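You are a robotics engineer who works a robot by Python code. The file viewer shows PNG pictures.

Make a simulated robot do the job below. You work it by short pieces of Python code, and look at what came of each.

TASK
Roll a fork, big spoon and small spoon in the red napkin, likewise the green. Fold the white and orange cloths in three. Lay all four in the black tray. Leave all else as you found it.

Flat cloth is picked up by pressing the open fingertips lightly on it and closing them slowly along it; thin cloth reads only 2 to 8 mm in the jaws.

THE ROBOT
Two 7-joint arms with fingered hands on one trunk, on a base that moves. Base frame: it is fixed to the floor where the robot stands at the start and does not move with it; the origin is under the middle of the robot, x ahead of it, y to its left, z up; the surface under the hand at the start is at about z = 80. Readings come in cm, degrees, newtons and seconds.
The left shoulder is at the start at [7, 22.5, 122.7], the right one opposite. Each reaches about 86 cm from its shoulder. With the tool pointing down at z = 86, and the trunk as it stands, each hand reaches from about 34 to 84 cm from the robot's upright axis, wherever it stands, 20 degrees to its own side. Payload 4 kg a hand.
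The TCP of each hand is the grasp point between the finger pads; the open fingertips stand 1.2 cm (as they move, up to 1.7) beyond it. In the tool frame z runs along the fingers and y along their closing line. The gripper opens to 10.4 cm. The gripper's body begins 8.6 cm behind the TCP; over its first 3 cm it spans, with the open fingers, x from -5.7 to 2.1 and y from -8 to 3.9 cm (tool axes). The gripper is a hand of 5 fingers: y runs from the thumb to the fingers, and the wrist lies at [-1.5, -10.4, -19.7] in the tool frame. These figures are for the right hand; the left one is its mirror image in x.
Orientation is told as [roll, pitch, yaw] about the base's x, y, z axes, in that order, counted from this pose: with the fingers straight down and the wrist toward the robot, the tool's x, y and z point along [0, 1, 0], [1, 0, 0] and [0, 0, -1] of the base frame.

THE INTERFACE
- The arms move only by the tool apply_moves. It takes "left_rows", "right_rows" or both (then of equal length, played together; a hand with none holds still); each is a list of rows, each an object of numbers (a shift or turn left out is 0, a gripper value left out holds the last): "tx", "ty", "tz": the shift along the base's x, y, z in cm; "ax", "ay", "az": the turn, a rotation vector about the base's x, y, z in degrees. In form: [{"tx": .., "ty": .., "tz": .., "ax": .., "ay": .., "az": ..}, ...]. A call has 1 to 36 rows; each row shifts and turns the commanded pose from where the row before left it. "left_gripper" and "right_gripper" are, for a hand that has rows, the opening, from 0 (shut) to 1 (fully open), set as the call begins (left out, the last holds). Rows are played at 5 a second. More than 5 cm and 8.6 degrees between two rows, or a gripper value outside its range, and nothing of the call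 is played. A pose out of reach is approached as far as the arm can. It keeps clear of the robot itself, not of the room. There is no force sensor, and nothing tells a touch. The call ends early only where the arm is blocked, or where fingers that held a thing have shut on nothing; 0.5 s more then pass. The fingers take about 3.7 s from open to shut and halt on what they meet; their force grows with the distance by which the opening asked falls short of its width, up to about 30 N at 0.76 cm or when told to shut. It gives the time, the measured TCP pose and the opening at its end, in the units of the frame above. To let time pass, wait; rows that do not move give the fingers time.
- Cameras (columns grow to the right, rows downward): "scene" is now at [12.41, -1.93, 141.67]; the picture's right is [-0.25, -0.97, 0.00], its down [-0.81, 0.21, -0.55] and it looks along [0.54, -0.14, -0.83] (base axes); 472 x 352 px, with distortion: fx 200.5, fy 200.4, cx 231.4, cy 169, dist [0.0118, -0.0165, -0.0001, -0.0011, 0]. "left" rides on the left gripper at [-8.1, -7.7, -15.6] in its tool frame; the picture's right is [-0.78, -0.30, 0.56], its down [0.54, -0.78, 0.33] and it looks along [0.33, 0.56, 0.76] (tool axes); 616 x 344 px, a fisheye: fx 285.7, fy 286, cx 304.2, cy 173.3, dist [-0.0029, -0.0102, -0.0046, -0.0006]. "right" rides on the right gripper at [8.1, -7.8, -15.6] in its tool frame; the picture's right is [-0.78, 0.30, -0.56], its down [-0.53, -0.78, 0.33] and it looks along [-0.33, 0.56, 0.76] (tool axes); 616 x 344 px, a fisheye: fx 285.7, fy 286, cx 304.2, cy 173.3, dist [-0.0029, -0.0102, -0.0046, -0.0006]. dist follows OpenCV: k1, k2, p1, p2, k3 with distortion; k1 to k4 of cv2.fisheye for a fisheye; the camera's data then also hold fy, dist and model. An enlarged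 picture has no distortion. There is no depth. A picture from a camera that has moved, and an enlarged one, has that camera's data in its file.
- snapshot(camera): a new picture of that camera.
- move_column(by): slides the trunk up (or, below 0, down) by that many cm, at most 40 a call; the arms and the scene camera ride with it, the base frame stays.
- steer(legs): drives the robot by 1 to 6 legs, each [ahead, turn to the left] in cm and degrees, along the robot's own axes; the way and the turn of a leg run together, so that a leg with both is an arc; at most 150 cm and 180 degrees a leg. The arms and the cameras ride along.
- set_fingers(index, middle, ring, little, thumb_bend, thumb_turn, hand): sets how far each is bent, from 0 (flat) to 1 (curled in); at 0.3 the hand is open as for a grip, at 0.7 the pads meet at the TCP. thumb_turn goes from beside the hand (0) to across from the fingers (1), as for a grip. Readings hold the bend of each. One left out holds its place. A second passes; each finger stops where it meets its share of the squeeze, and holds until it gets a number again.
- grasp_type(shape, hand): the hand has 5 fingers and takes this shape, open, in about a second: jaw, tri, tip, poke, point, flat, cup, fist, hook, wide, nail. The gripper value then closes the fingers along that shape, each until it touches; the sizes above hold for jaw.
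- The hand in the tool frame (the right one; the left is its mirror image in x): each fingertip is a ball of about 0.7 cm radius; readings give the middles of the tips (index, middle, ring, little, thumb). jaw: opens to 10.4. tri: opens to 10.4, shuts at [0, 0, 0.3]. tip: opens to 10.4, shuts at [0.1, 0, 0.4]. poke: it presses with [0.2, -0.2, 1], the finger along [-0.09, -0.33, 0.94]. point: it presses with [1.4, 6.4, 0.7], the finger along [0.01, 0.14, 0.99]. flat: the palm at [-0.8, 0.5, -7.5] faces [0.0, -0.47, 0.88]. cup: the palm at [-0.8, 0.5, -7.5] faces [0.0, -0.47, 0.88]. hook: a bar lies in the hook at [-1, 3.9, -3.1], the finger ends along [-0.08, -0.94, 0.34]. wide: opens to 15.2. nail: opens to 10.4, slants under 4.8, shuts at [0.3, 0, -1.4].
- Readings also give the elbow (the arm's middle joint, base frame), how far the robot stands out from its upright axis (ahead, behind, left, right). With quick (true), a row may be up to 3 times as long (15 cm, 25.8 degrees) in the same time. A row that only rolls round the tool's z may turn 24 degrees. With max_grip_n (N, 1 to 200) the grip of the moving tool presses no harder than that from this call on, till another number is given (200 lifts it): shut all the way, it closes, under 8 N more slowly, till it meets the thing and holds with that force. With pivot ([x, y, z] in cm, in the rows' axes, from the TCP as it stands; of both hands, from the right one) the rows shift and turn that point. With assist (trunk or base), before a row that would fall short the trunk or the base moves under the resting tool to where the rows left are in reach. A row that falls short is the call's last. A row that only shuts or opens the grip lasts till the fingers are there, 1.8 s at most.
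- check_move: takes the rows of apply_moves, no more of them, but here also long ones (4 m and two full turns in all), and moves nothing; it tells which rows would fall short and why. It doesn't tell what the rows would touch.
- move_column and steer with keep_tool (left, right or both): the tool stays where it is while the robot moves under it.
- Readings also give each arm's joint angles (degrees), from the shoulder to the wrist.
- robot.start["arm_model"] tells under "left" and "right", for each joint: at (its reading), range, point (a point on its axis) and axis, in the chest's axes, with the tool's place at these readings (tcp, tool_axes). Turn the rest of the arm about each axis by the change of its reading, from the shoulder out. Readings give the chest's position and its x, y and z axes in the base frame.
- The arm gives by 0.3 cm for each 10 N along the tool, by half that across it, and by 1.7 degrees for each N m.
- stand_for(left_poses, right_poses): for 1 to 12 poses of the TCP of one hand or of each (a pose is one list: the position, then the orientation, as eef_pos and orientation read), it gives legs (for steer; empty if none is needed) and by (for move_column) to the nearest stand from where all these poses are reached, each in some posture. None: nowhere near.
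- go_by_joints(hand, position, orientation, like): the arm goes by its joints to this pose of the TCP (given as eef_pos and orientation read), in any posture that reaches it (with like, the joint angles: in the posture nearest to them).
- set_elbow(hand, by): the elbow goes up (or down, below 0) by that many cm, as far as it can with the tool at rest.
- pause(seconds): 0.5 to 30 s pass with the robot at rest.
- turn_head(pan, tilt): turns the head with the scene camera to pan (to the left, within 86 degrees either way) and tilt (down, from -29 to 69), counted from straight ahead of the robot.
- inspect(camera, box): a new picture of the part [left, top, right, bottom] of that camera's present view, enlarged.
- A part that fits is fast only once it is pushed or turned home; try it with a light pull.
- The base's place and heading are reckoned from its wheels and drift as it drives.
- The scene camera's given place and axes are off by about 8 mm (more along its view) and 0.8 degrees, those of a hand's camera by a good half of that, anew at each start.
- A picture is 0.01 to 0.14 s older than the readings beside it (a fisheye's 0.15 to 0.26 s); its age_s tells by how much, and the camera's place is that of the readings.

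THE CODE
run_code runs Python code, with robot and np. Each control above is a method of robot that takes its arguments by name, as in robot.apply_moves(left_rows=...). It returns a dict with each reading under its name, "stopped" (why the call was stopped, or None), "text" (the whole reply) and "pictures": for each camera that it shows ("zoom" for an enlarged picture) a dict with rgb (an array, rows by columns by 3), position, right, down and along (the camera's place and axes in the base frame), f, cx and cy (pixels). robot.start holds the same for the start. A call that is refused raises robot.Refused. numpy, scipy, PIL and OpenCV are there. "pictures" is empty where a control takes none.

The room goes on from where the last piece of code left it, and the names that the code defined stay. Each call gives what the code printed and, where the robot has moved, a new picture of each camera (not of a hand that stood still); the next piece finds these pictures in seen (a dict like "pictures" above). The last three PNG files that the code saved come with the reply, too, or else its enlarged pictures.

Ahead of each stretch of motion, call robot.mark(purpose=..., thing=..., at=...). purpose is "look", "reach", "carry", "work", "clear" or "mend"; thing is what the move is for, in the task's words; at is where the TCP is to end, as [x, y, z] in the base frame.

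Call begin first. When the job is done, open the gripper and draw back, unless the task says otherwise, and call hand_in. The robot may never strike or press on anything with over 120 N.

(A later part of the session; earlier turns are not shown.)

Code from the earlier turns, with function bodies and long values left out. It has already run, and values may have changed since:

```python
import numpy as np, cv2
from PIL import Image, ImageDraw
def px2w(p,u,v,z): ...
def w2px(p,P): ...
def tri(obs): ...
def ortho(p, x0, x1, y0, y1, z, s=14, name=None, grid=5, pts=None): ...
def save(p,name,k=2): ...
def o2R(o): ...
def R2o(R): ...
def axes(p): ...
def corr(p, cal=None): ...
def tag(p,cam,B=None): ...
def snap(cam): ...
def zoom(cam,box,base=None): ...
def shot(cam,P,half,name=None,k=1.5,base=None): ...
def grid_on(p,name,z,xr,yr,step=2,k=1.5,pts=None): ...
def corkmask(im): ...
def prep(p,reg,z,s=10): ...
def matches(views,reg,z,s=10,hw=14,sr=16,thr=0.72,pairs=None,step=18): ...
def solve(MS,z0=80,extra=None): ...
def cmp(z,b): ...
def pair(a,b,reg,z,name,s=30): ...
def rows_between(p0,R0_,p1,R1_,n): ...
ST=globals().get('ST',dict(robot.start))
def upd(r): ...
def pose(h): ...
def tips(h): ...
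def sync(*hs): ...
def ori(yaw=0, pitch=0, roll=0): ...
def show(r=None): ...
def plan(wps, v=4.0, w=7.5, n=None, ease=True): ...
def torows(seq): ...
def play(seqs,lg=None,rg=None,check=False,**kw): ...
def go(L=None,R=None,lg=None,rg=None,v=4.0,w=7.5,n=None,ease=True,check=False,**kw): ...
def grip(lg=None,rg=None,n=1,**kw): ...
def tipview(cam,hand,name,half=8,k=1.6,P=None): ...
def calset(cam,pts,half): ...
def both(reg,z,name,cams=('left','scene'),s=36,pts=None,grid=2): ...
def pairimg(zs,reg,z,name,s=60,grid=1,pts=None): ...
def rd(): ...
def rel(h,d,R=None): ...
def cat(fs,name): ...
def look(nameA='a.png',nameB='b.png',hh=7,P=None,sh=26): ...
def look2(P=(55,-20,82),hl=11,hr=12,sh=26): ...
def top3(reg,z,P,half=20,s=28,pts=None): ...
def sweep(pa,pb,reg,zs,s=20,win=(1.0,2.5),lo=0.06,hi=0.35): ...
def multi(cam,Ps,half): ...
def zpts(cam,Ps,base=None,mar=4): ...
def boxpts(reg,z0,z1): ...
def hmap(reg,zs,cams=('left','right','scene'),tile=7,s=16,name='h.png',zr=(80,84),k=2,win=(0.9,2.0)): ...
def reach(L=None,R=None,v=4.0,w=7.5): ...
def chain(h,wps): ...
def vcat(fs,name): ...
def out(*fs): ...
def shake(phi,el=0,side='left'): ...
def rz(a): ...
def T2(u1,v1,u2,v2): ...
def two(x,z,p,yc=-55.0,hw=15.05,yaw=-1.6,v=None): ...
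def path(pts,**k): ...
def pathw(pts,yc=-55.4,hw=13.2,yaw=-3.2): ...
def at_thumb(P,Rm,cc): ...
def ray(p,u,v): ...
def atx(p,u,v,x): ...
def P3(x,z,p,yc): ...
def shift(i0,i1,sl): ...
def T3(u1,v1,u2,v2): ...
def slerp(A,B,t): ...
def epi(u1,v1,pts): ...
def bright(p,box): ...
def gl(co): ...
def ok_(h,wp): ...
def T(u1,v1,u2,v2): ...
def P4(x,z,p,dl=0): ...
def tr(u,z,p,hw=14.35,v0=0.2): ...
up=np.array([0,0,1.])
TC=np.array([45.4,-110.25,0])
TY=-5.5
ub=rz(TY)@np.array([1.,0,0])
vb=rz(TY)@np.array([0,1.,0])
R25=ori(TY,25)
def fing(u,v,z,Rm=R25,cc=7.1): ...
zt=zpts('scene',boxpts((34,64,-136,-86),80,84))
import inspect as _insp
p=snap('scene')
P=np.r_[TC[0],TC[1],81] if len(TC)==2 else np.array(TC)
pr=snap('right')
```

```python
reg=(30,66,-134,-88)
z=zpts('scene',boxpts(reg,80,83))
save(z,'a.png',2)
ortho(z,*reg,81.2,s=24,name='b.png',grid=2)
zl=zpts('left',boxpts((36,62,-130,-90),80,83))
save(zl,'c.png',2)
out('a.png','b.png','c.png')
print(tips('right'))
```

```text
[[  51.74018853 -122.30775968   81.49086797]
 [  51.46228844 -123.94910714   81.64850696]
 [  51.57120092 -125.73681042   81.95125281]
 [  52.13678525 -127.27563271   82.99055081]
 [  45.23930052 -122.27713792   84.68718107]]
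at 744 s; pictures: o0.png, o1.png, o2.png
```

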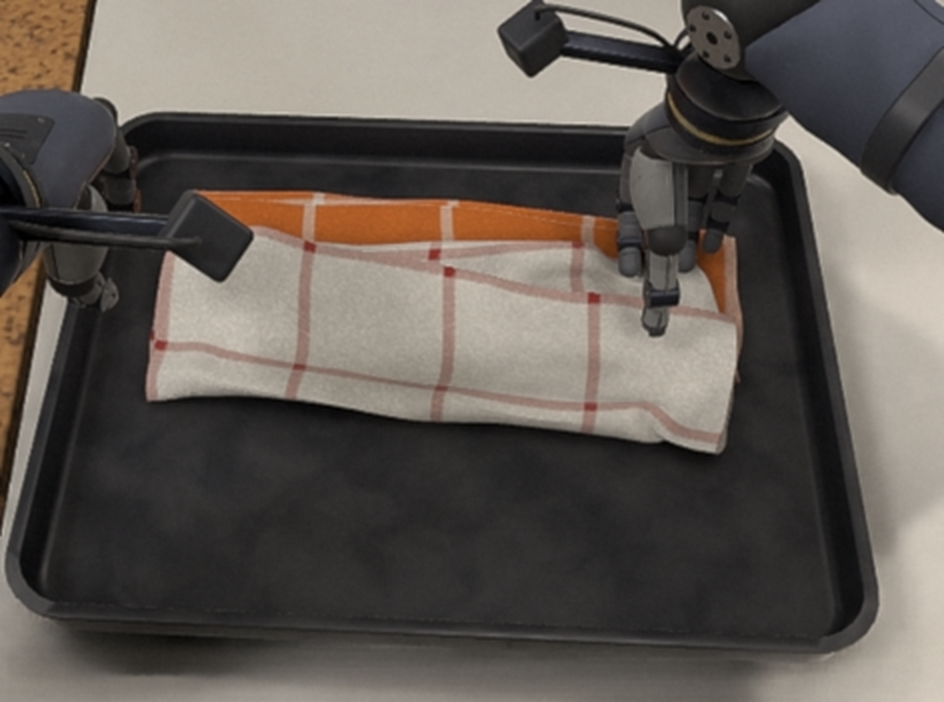

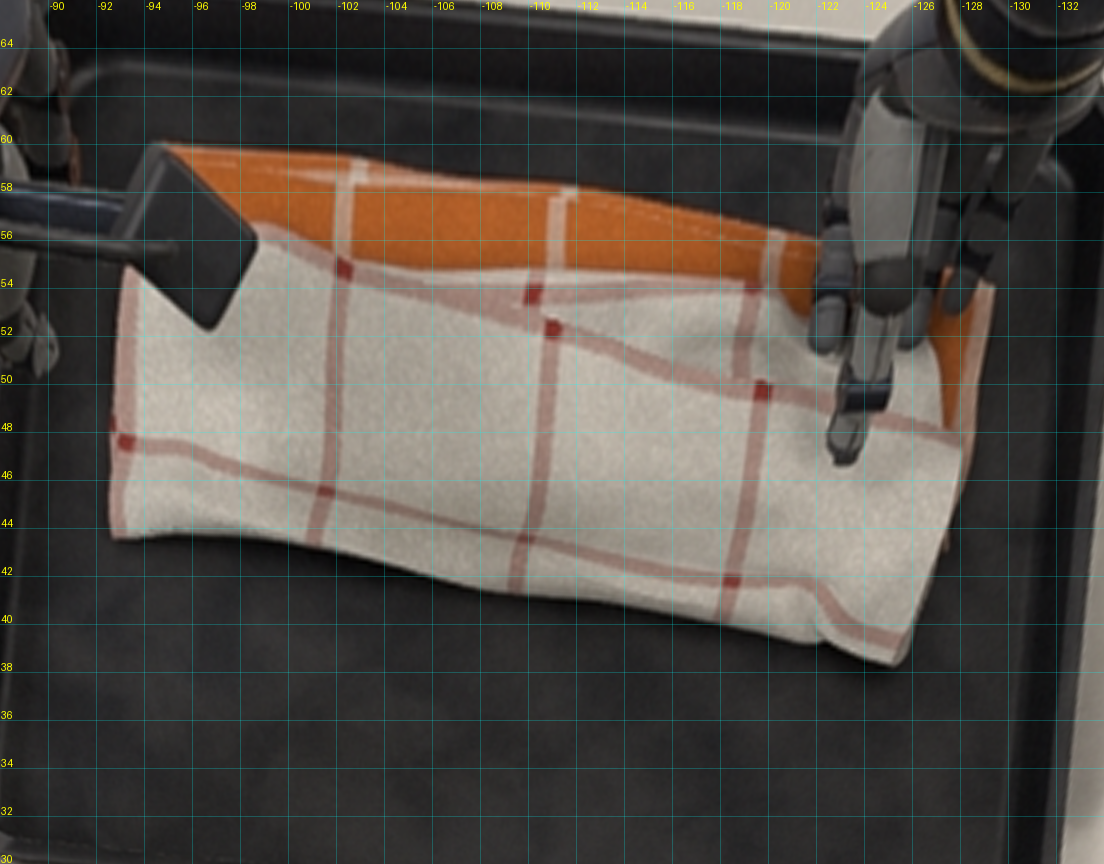

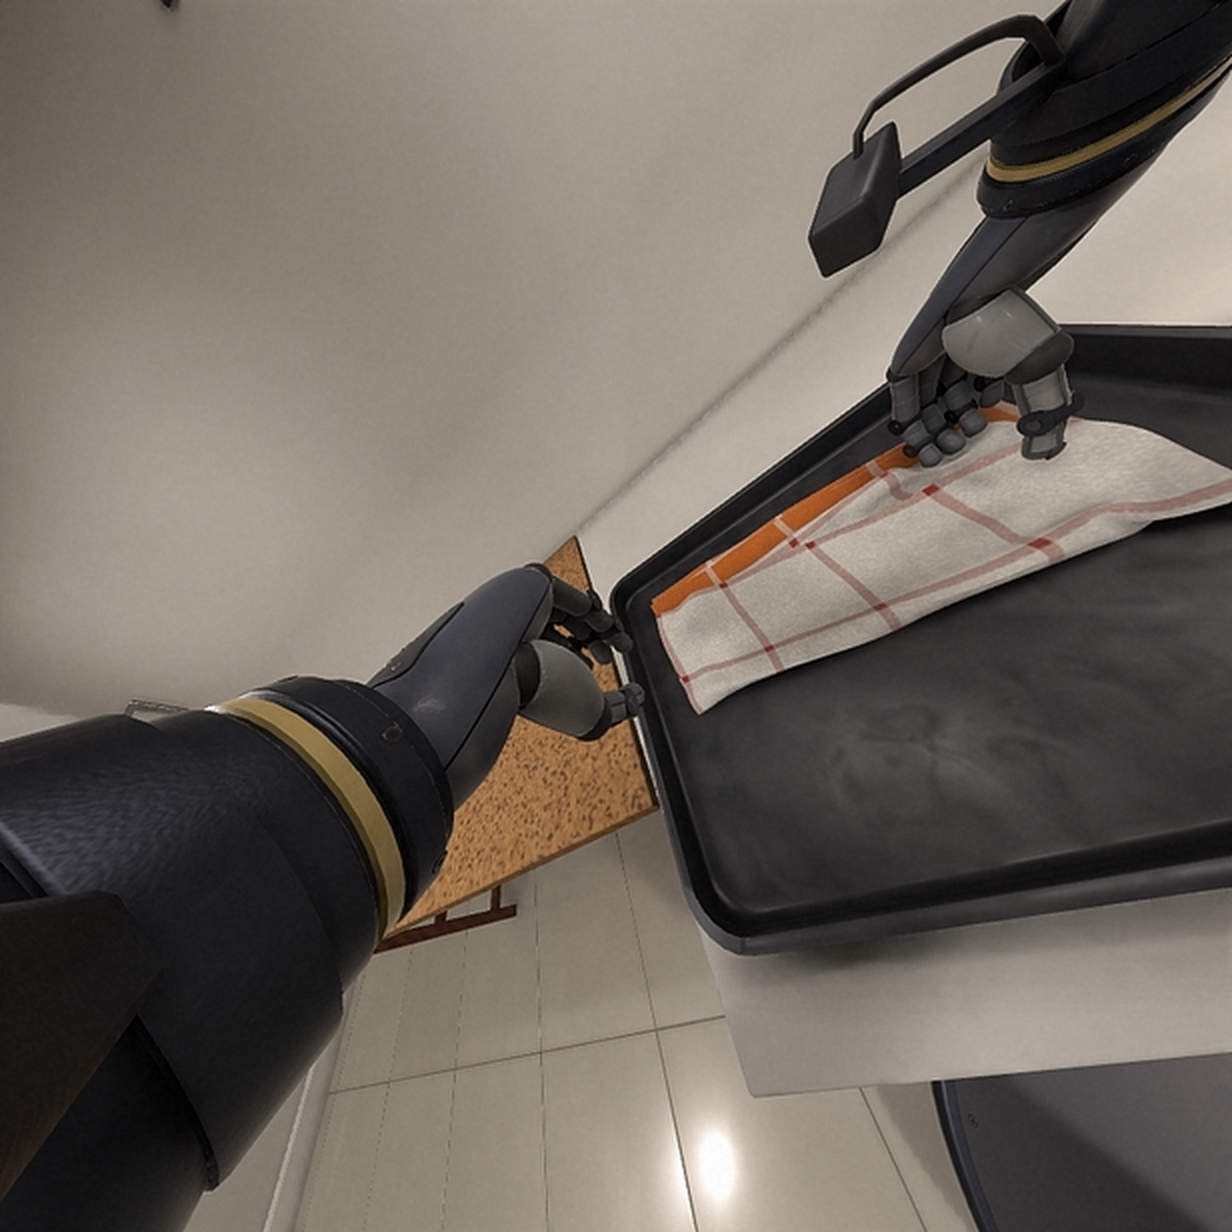

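```python
reg=(36,60,-130,-104)
H,Cq=hmap(reg,np.arange(80.0,84.01,0.15),name='h.png',zr=(80,84),k=2)
zr_=zpts('right',boxpts((37,56,-129,-112),80.3,83)); save(zr_,'a.png',1)
zl_=zpts('left',boxpts((37,56,-129,-112),80.3,83)); save(zl_,'b.png',1)
out('h.png','a.png','b.png')
```

```text
at 744 s; pictures: o0.png, o1.png, o2.png
```

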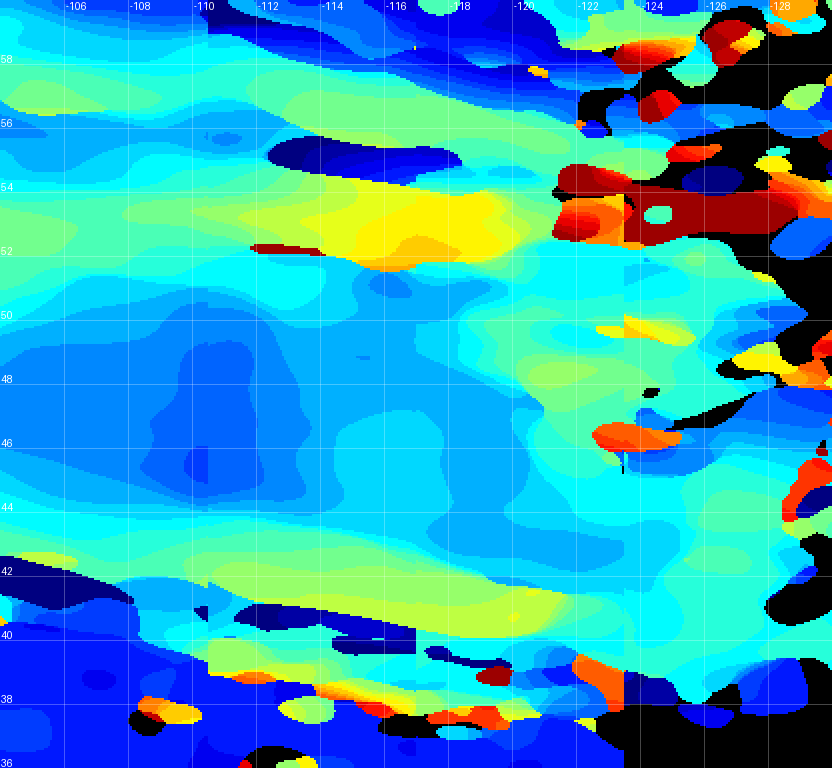

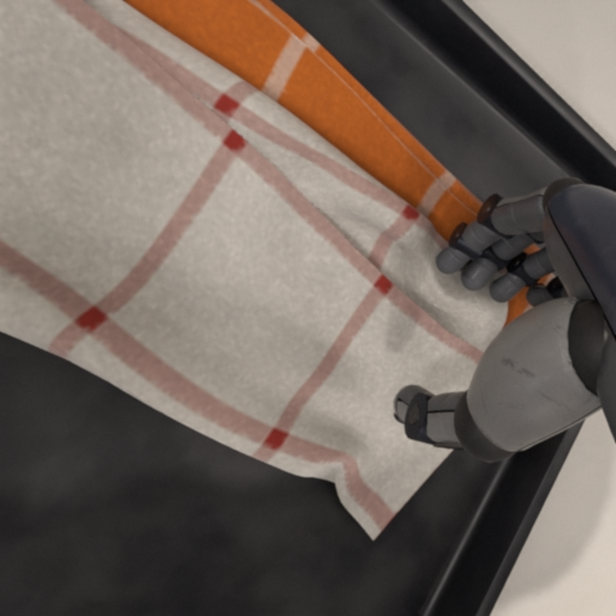

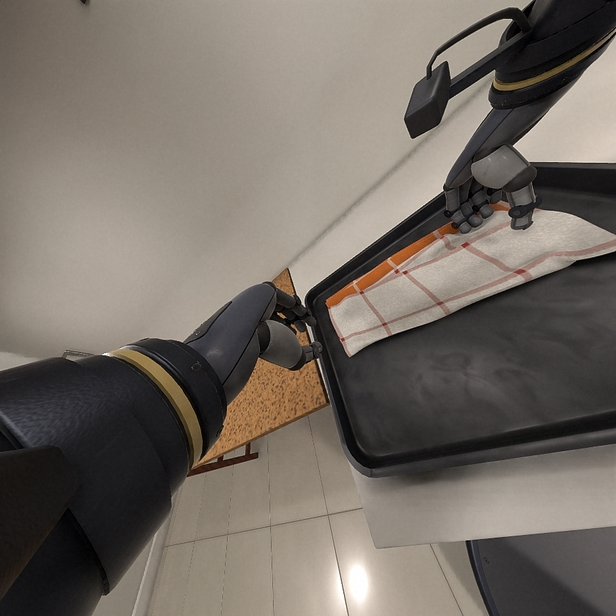

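```python
def uvz(P):
    d=np.asarray(P,float)-TC; return np.stack([d@ub,d@vb,np.asarray(P,float)[...,2]],-1)
print(uvz(tips('right')).round(2))
pl=fing(7.0,11.5,81.45)
Lw=[(pl+up*3.5-ub*0.5,R25),(pl,R25,1.2)]
if reach(L=Lw+[(pl+ub*2.6,R25)]):
    robot.mark(purpose='mend',thing='white and orange cloths',at=[float(x) for x in pl+ub*2.6])
    go(L=Lw,lg=0.55)
    print(uvz(tips('left')).round(2))
    pr_=pose('right')[0]
    go(L=[(pl+ub*2.6,R25)],R=[(pr_+ub*4.6,R25)],n=6)
    show()
    print(uvz(tips('right')).round(2))
    rd()
    reg=(30,66,-134,-88)
    z=zpts('scene',boxpts(reg,80,83)); save(z,'a.png',2)
    ortho(z,*reg,81.2,s=24,name='b.png',grid=2)
    out('a.png','b.png')
```

```text
[[  7.47 -11.39  81.49]
 [  7.35 -13.05  81.65]
 [  7.63 -14.82  81.95]
 [  8.34 -16.3   82.99]
 [  0.99 -11.99  84.69]]
10 rows ok
[[ 7.03 10.69 81.46]
 [ 7.04 12.42 81.52]
 [ 7.23 14.11 81.73]
 [ 8.04 15.58 82.68]
 [ 0.53 11.43 84.6 ]]
left [53.03, -99.55, 83.34] [0.1, 24.7, -5.7] w 5.68 err [ 0.03 -0.12  0.07] elbow [25.9, -81.3, 102.9] q [50.9, 7.1, -42.4, 60.2, 30.0, -87.3, 28.8]
right [53.17, -123.09, 83.52] [0.0, 25.1, -5.2] w 5.59 err [-0.03 -0.01  0.05] elbow [24.09, -138.2, 107.2] q [59.4, 19.1, -60.6, 59.0, 49.5, -79.6, 35.2]
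t 748.4 base [-9.15, -104.51, -3.3] chest z 122.52
[[ 12.05 -11.41  81.55]
 [ 11.93 -13.07  81.7 ]
 [ 12.21 -14.84  82.01]
 [ 12.93 -16.32  83.04]
 [  5.58 -12.01  84.75]]
at 749 s; pictures: scene, right, left, b.png, o0.png, o1.png
```

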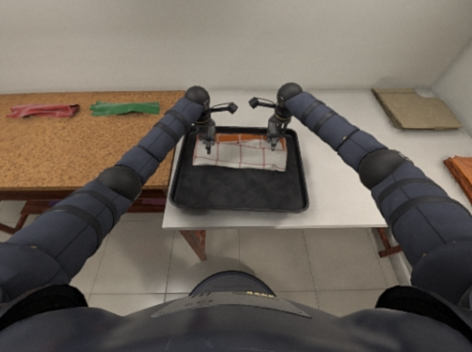

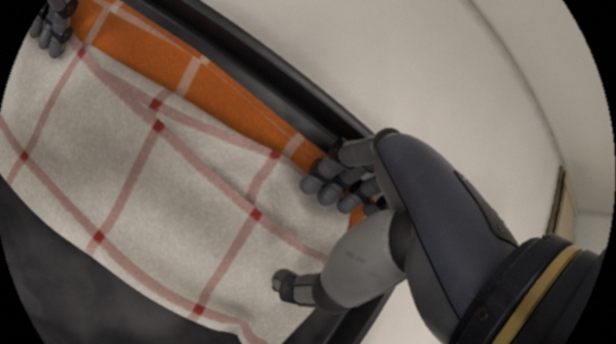

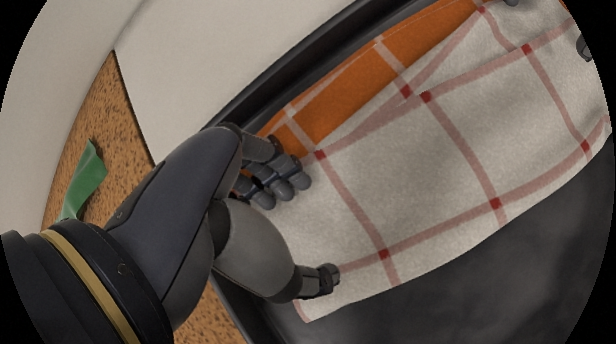

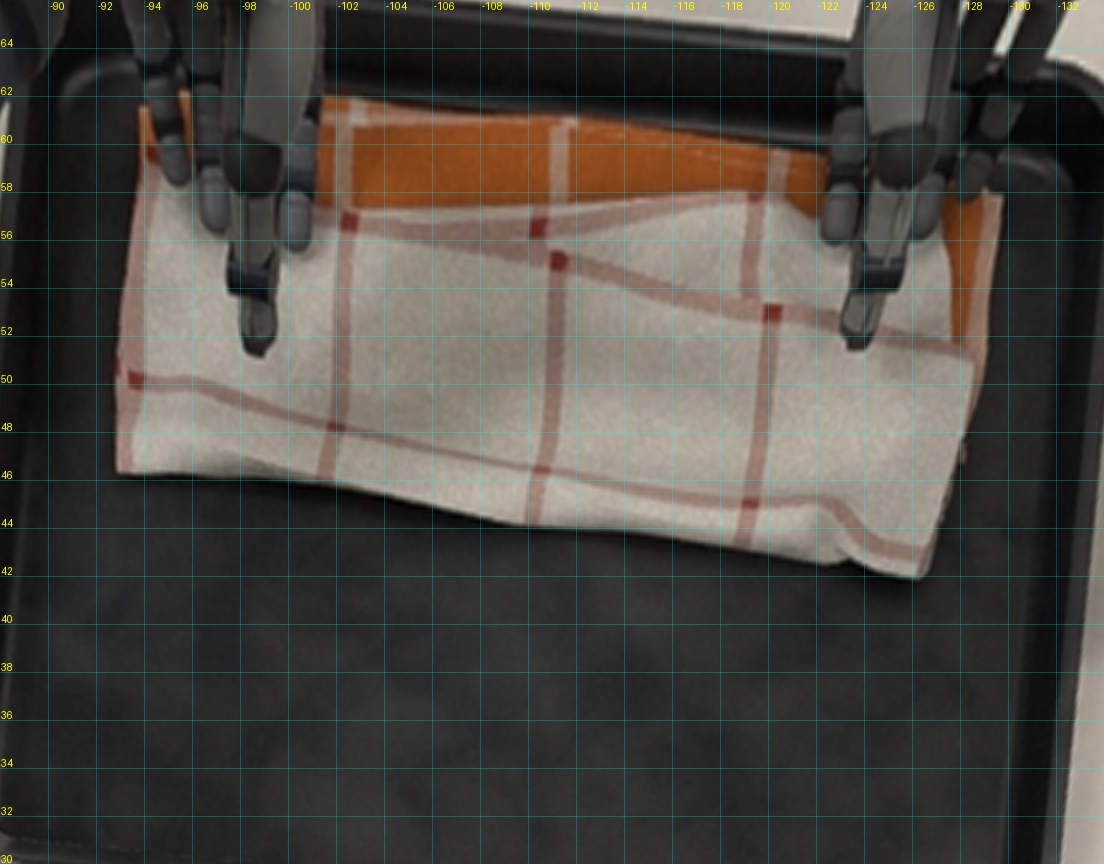

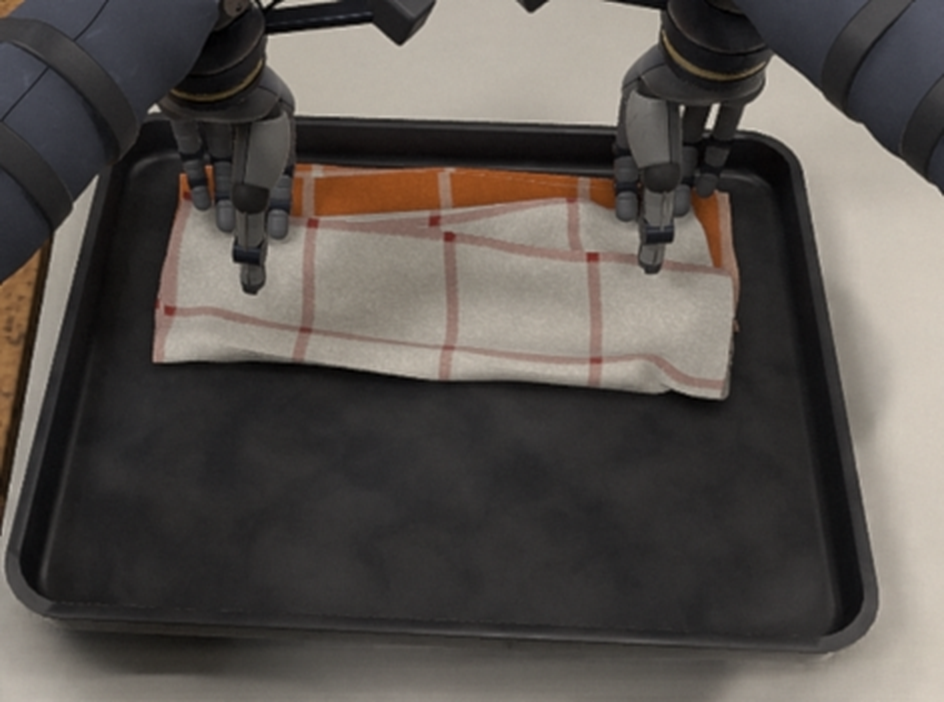

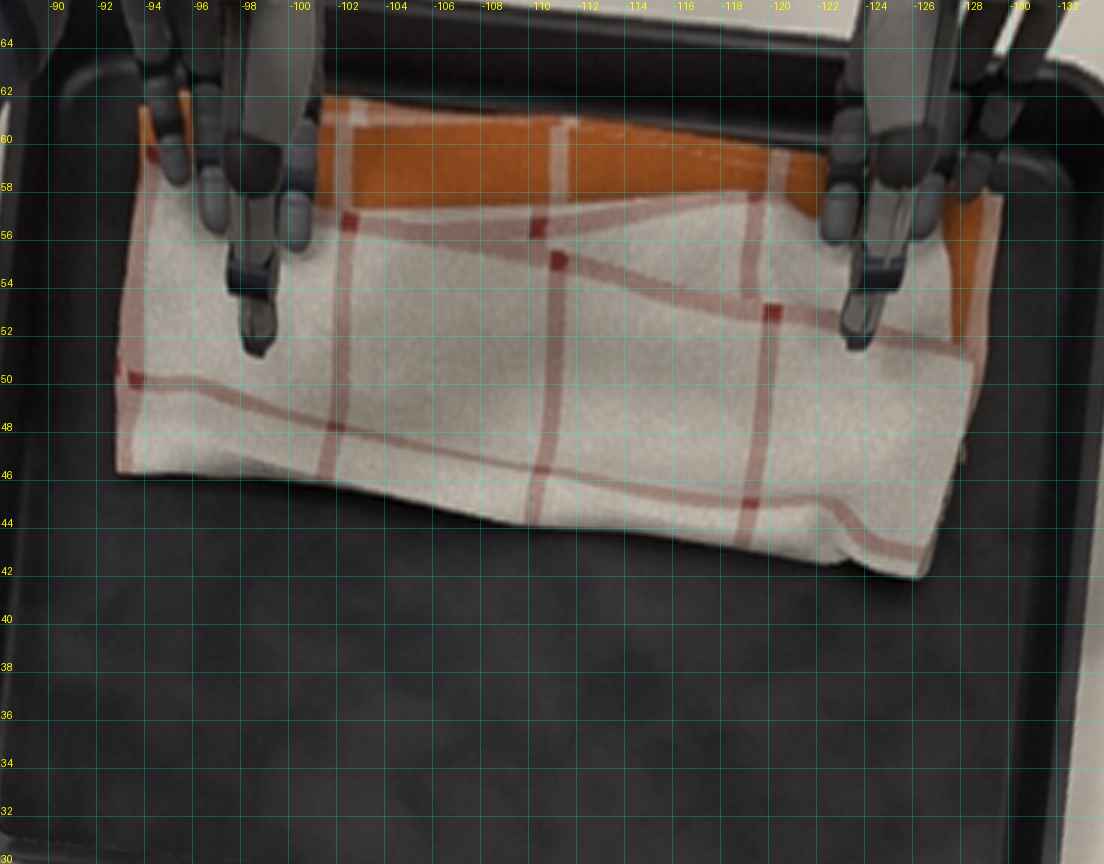

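```python
p1=fing(12.6,-10.0,84.3)
robot.mark(purpose='mend',thing='white cloth',at=[float(x) for x in p1])
go(R=[(pose('right')[0]+up*2.2,R25),(p1,R25)],v=2.5)
rd()
print(uvz(tips('right')).round(2))
reg=(40,62,-130,-106)
H,Cq=hmap(reg,np.arange(80.0,84.01,0.15),name='h.png',zr=(80,84),k=2)
zr_=zpts('right',boxpts((42,61,-129,-112),80.3,83)); save(zr_,'a.png',1.6)
zl_=zpts('left',boxpts((42,61,-129,-112),80.3,83)); save(zl_,'b.png',1.6)
out('h.png','a.png','b.png')
```

```text
[[ 12.58  -9.37  84.18]
 [ 12.46 -11.03  84.33]
 [ 12.74 -12.8   84.64]
 [ 13.46 -14.28  85.67]
 [  6.11  -9.97  87.38]]
at 750 s; pictures: scene, right, o0.png, o1.png, o2.png
```

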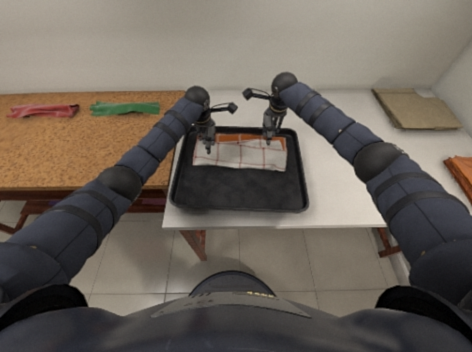

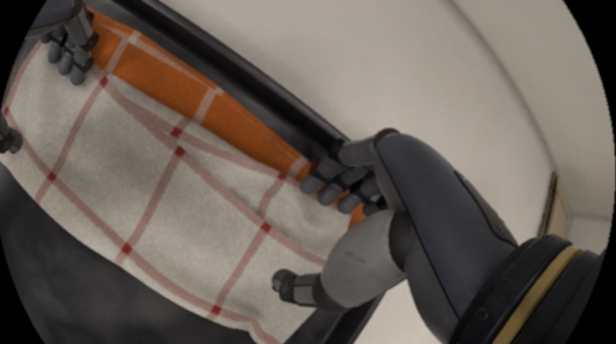

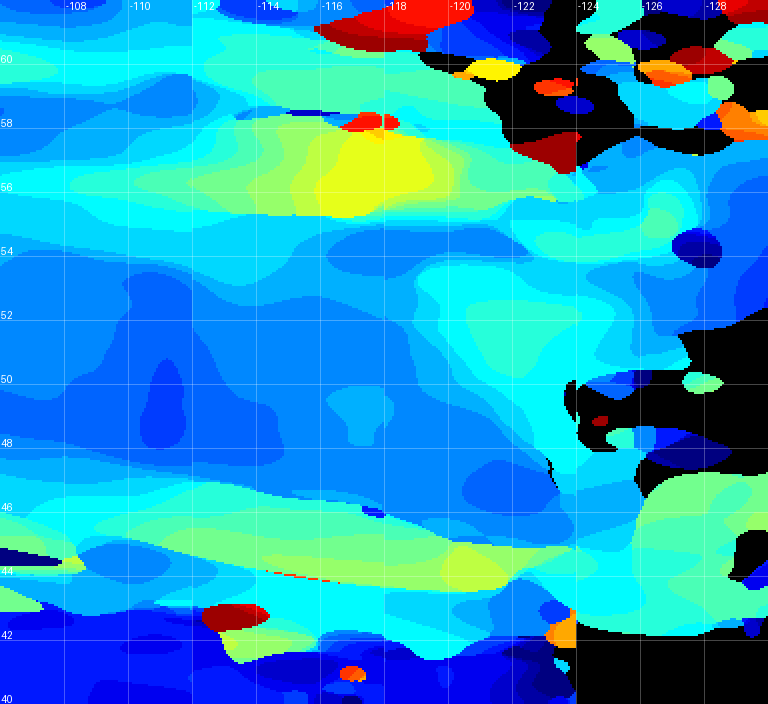

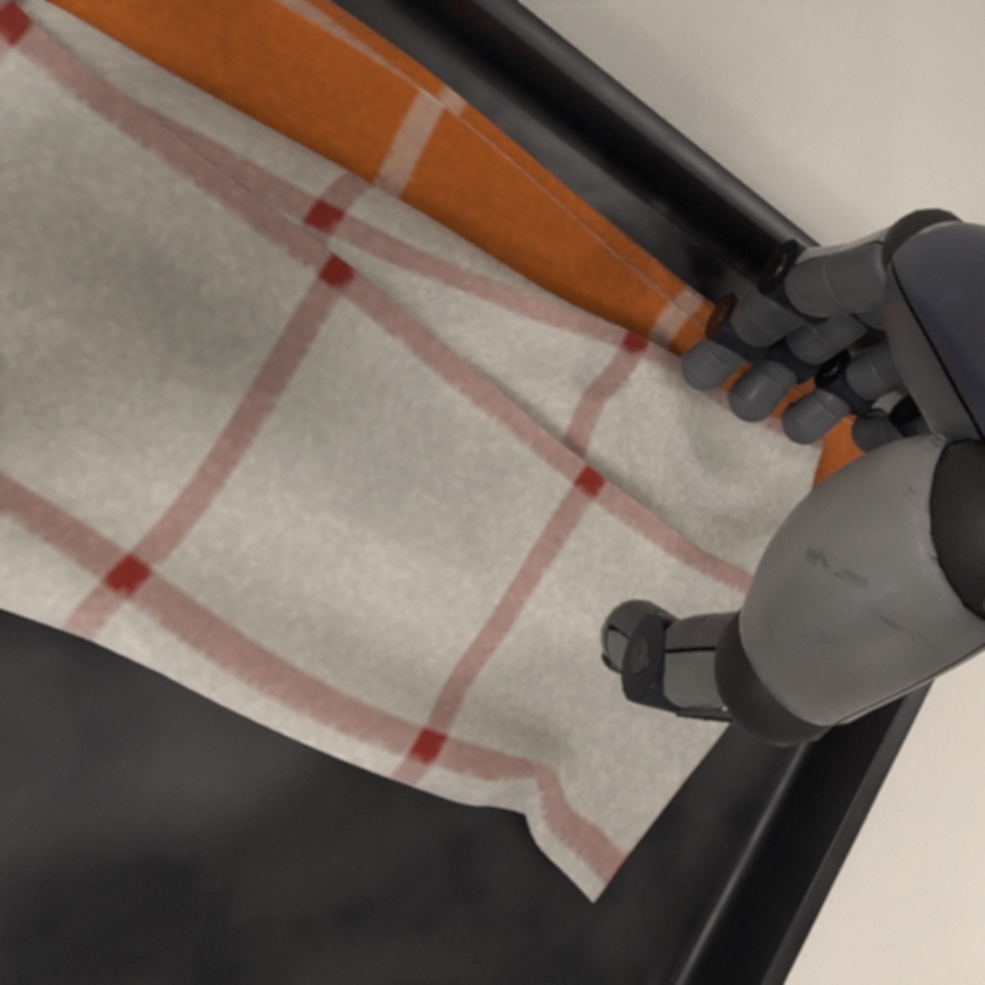

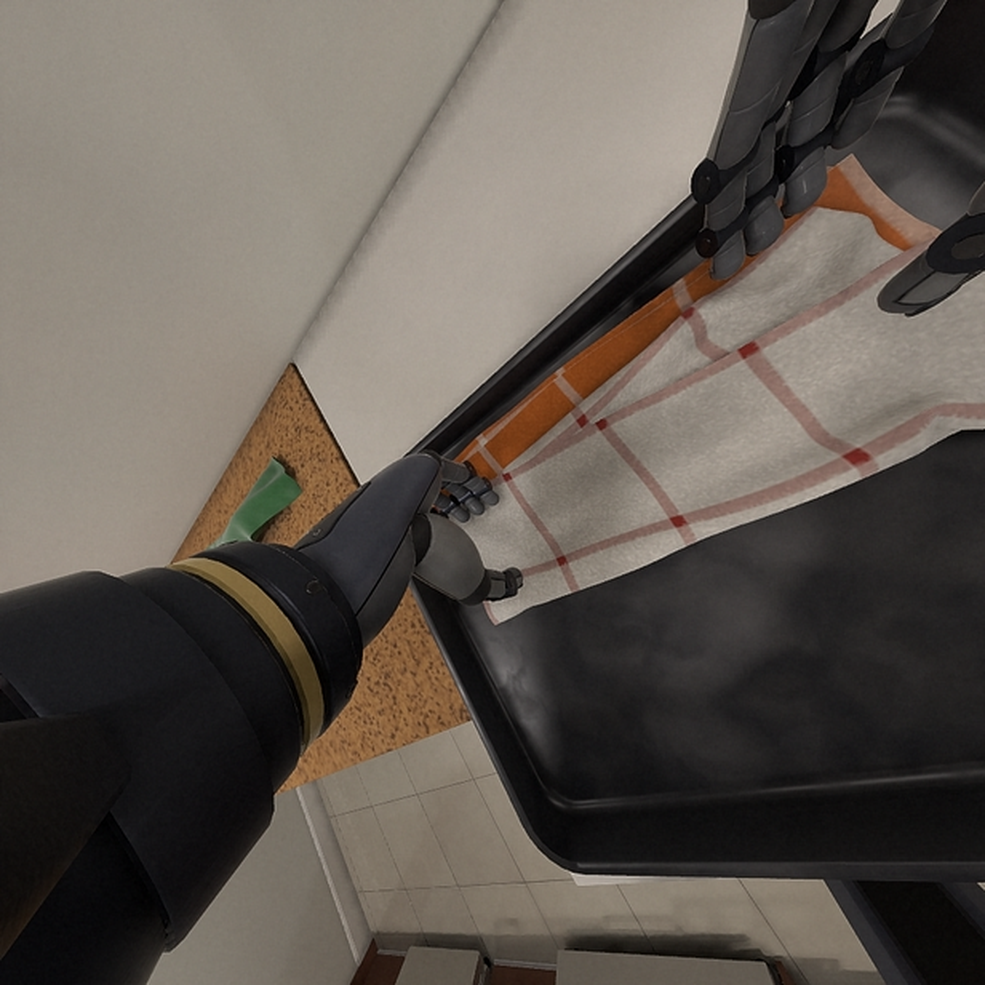

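```python
Tt=np.array(ST['right_fingertips'],float);print(Tt)
best=None
for ro in np.arange(-12,12.1,1):
    Rm=ori(TY,25,ro);zz=(Rm@Tt[:3].T)[2];s=np.ptp(zz)
    if best is None or s<best[0]: best=(s,ro)
print(best);RL=ori(TY,25,best[1])
def fing3(u,v,z,Rm=None):
    Rm=RL if Rm is None else Rm
    return TC+u*ub+v*vb+z*up-Rm@Tt[:3].mean(0)
W=[(fing3(13.2,-9.6,83.2),RL),(fing3(13.0,-9.6,82.05),RL,0.7),(fing3(11.0,-9.6,82.0),RL,0.6)]
if reach(R=W):
    robot.mark(purpose='mend',thing='white cloth',at=[float(x) for x in W[-1][0]])
    go(R=W,v=1.5)
    rd();print(uvz(tips('right')).round(2))
    reg=(36,64,-132,-90)
    z=zpts('scene',boxpts(reg,80,83)); ortho(z,*reg,81.2,s=24,name='c.png',grid=2)
    zr_=zpts('right',boxpts((42,61,-129,-112),80.3,83)); save(zr_,'a.png',1.6)
    zl_=zpts('left',boxpts((42,61,-129,-112),80.3,83)); save(zl_,'b.png',1.6)
    out('c.png','a.png','b.png')
```

```text
[[ 0.61  3.63  0.48]
 [-1.05  3.45  0.39]
 [-2.82  3.57  0.  ]
 [-4.3   3.77 -1.24]
 [ 0.04 -3.59  0.32]]
(np.float64(0.07604940944458893), np.float64(8.0))
8 rows ok
[[ 11.04  -7.94  82.06]
 [ 11.03  -9.64  81.94]
 [ 10.98 -11.4   82.09]
 [ 11.58 -13.04  82.93]
 [  4.52  -8.51  85.16]]
at 752 s; pictures: scene, right, o0.png, o1.png, o2.png
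```

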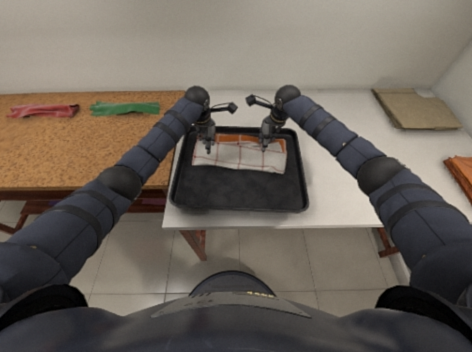

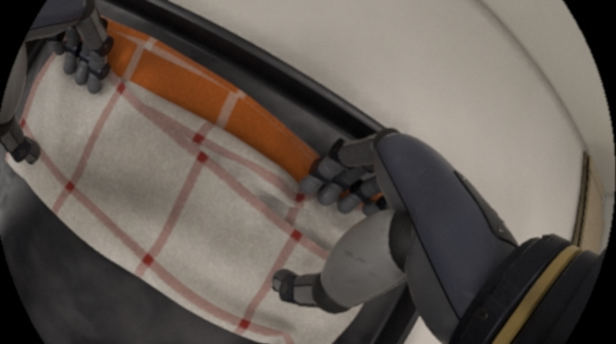

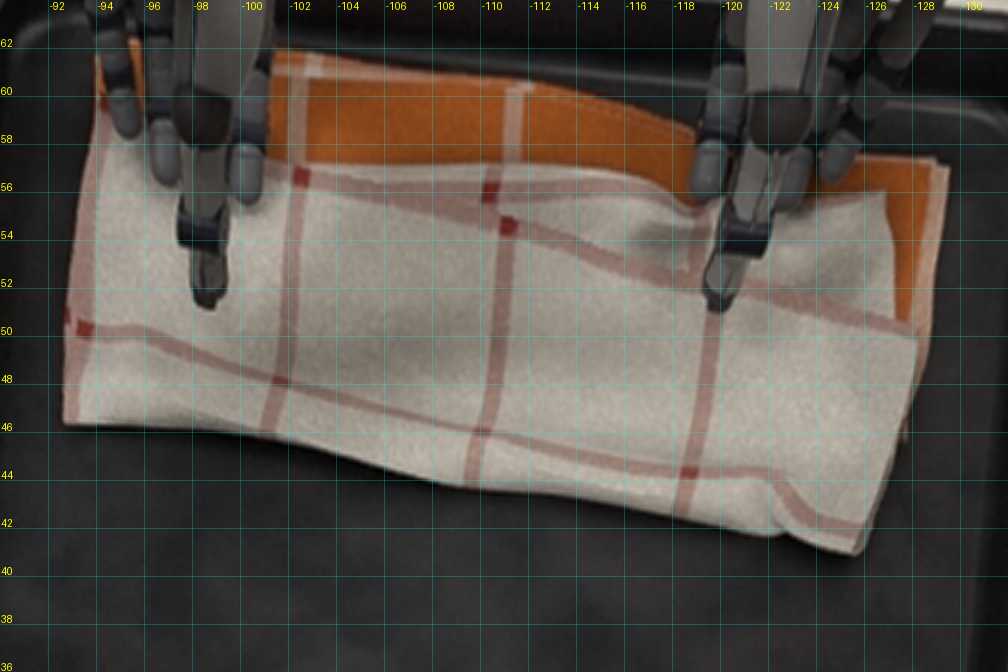

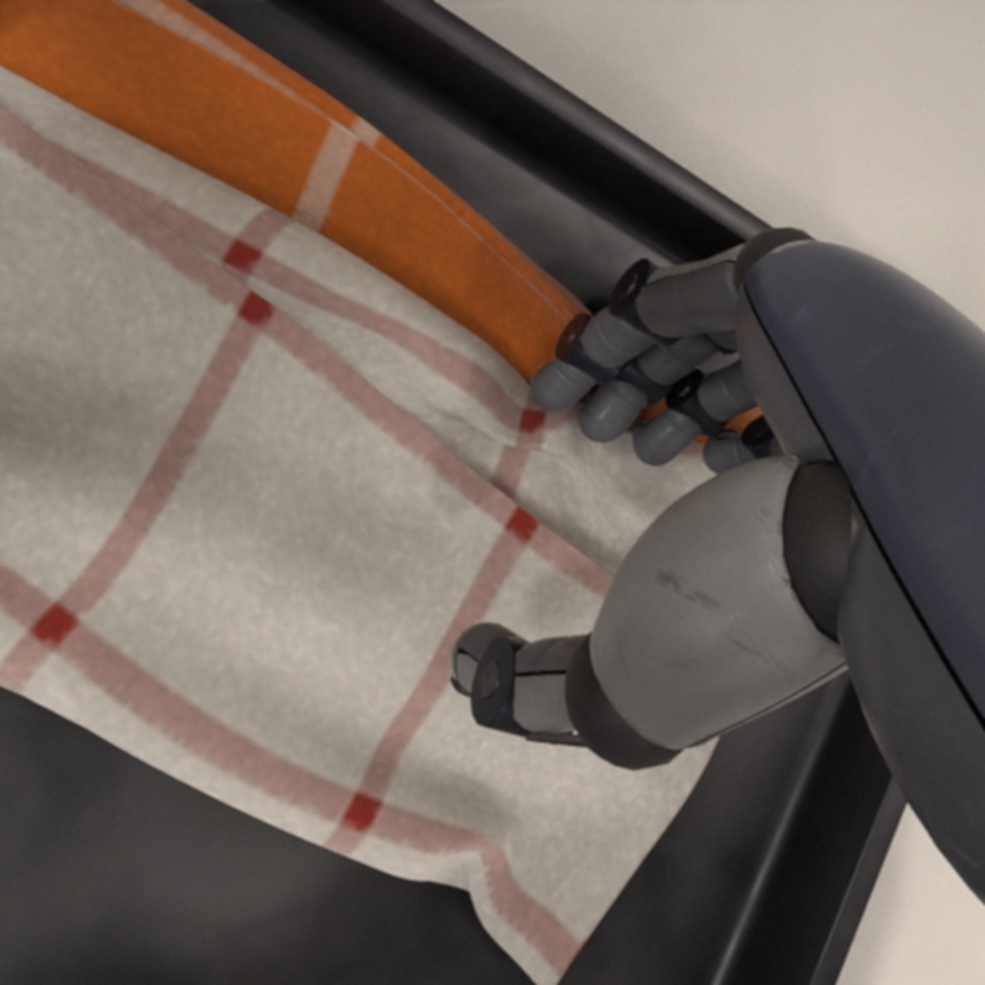

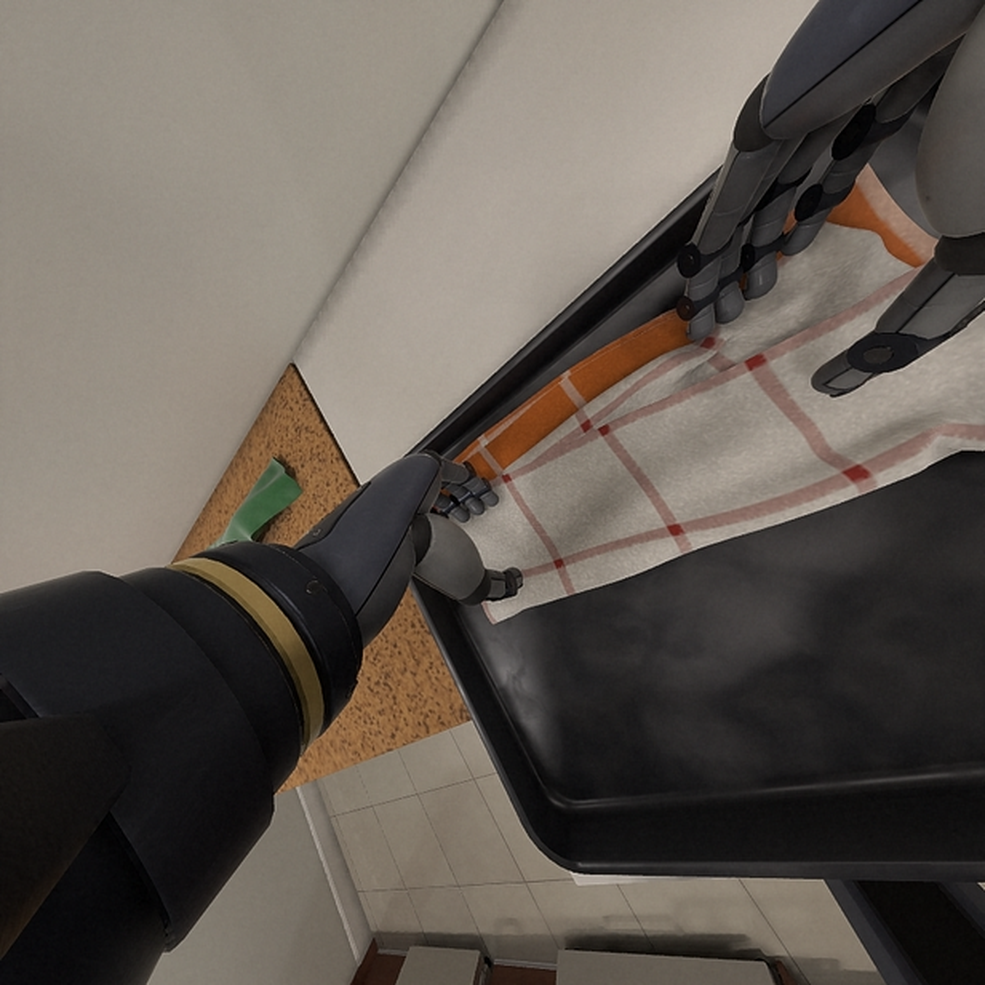

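```python
RP=ori(TY,0,6)
def atf(u,v,z,Rm,cc):
    # TCP so that the point on the fingers' side (tool x=0) is at u,v,z
    return TC+u*ub+v*vb+z*up-Rm@np.array([0,cc/2,0.45])
p0=atf(2.0,-13.8,85.2,RP,4.9)
W=[(pose('right')[0]+up*2.5,RL),(p0,RP)]
if reach(R=W):
    robot.mark(purpose='mend',thing='white cloth',at=[float(x) for x in p0])
    go(R=W,rg=0.33,v=3)
    rd();print(uvz(tips('right')).round(2)); print(ST['right_fingertips'])
    reg=(38,60,-131,-110)
    H,Cq=hmap(reg,np.arange(80.0,84.01,0.15),name='h.png',zr=(80,84),k=2)
    zr_=zpts('right',boxpts((40,58,-130,-114),80.3,83)); save(zr_,'a.png',1.6)
    reg=(36,64,-132,-90)
    z=zpts('scene',boxpts(reg,80,83)); ortho(z,*reg,81.2,s=24,name='c.png',grid=2)
    out('h.png','a.png','c.png')
```

```text
5 rows ok
[[  1.92 -13.3   85.36]
 [  1.91 -14.89  85.12]
 [  1.85 -16.6   85.38]
 [  2.15 -18.32  86.4 ]
 [ -3.02 -13.83  85.3 ]]
[[0.55, 2.44, 0.33], [-1.06, 2.43, 0.4], [-2.73, 2.37, -0.03], [-4.34, 2.67, -1.22], [0.03, -2.5, 0.32]]
at 754 s; pictures: scene, right, o0.png, o1.png, o2.png
```

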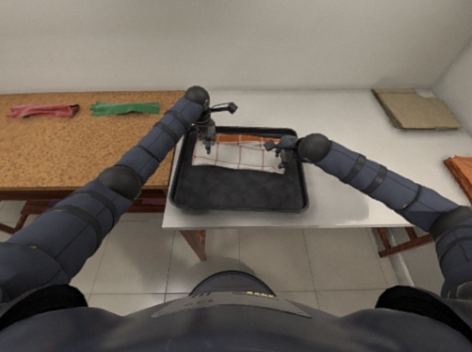

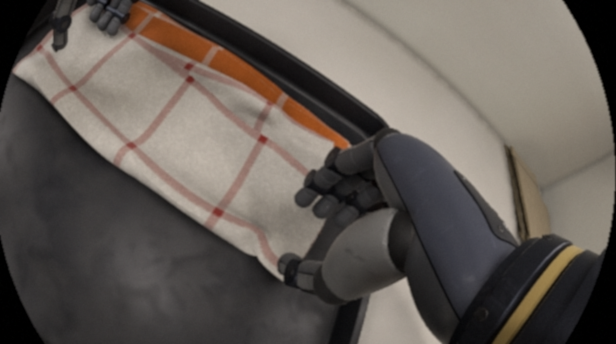

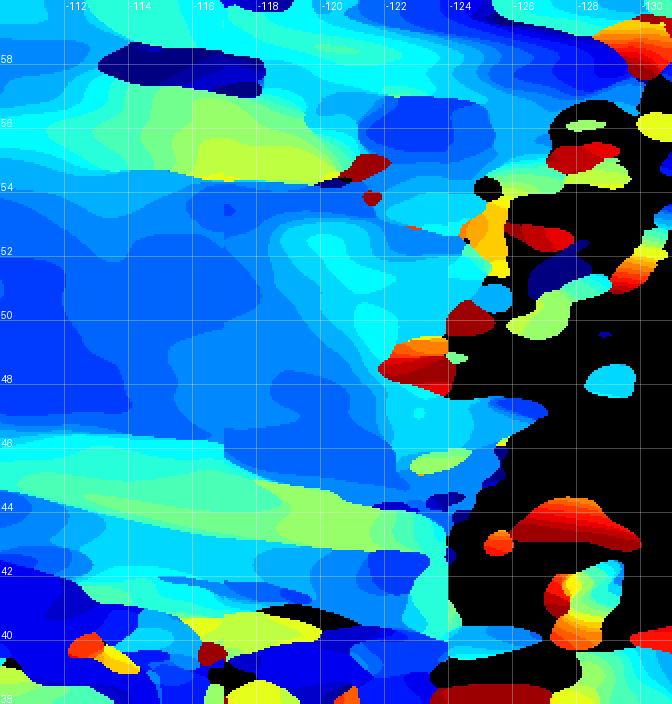

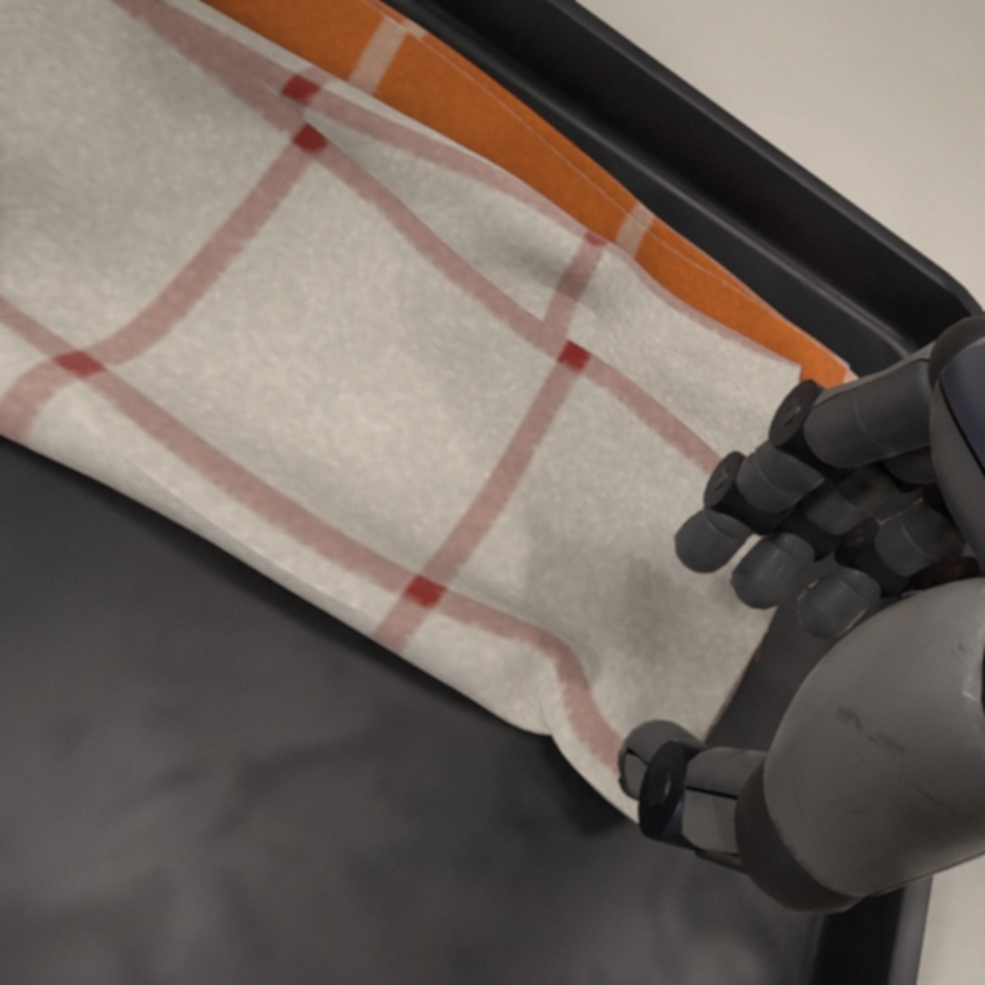

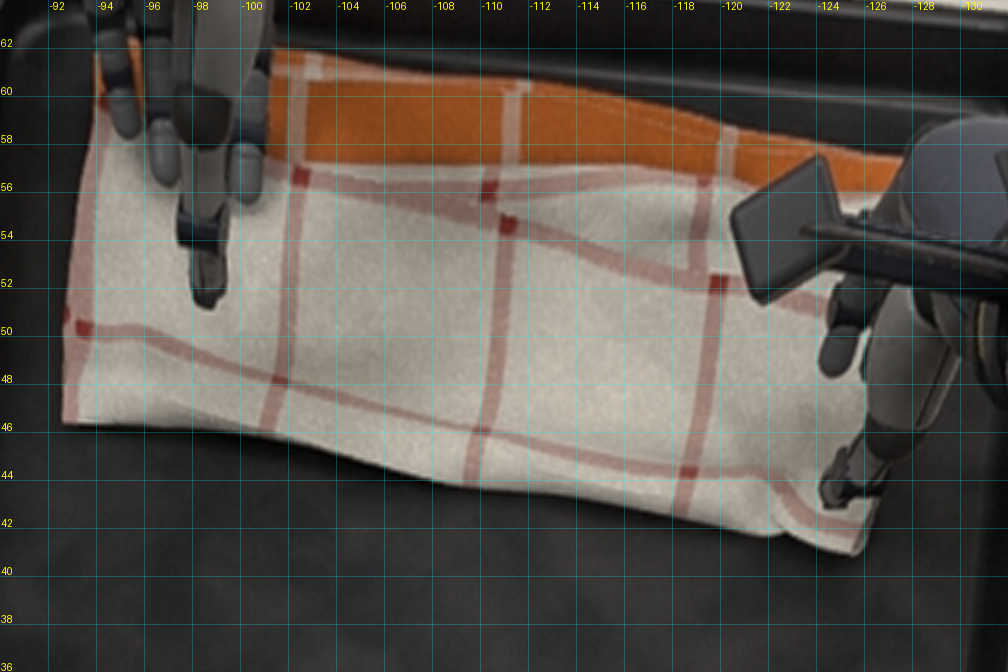

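```python
reg=(38,58,-130,-114)
zr_=zpts('right',boxpts(reg,80.3,83)); zl_=zpts('left',boxpts(reg,80.3,83)); zs_=zpts('scene',boxpts(reg,80.3,83))
ims=[]
for i,p in enumerate([zr_,zl_,zs_]):
    ortho(p,*reg,81.4,s=34,name='t%d.png'%i,grid=1)
cat([Image.open('t0.png'),Image.open('t1.png'),Image.open('t2.png')],'a.png')
save(zl_,'b.png',1.6)
out('a.png','b.png')
```

```text
at 754 s; pictures: b.png, o0.png, o1.png
```

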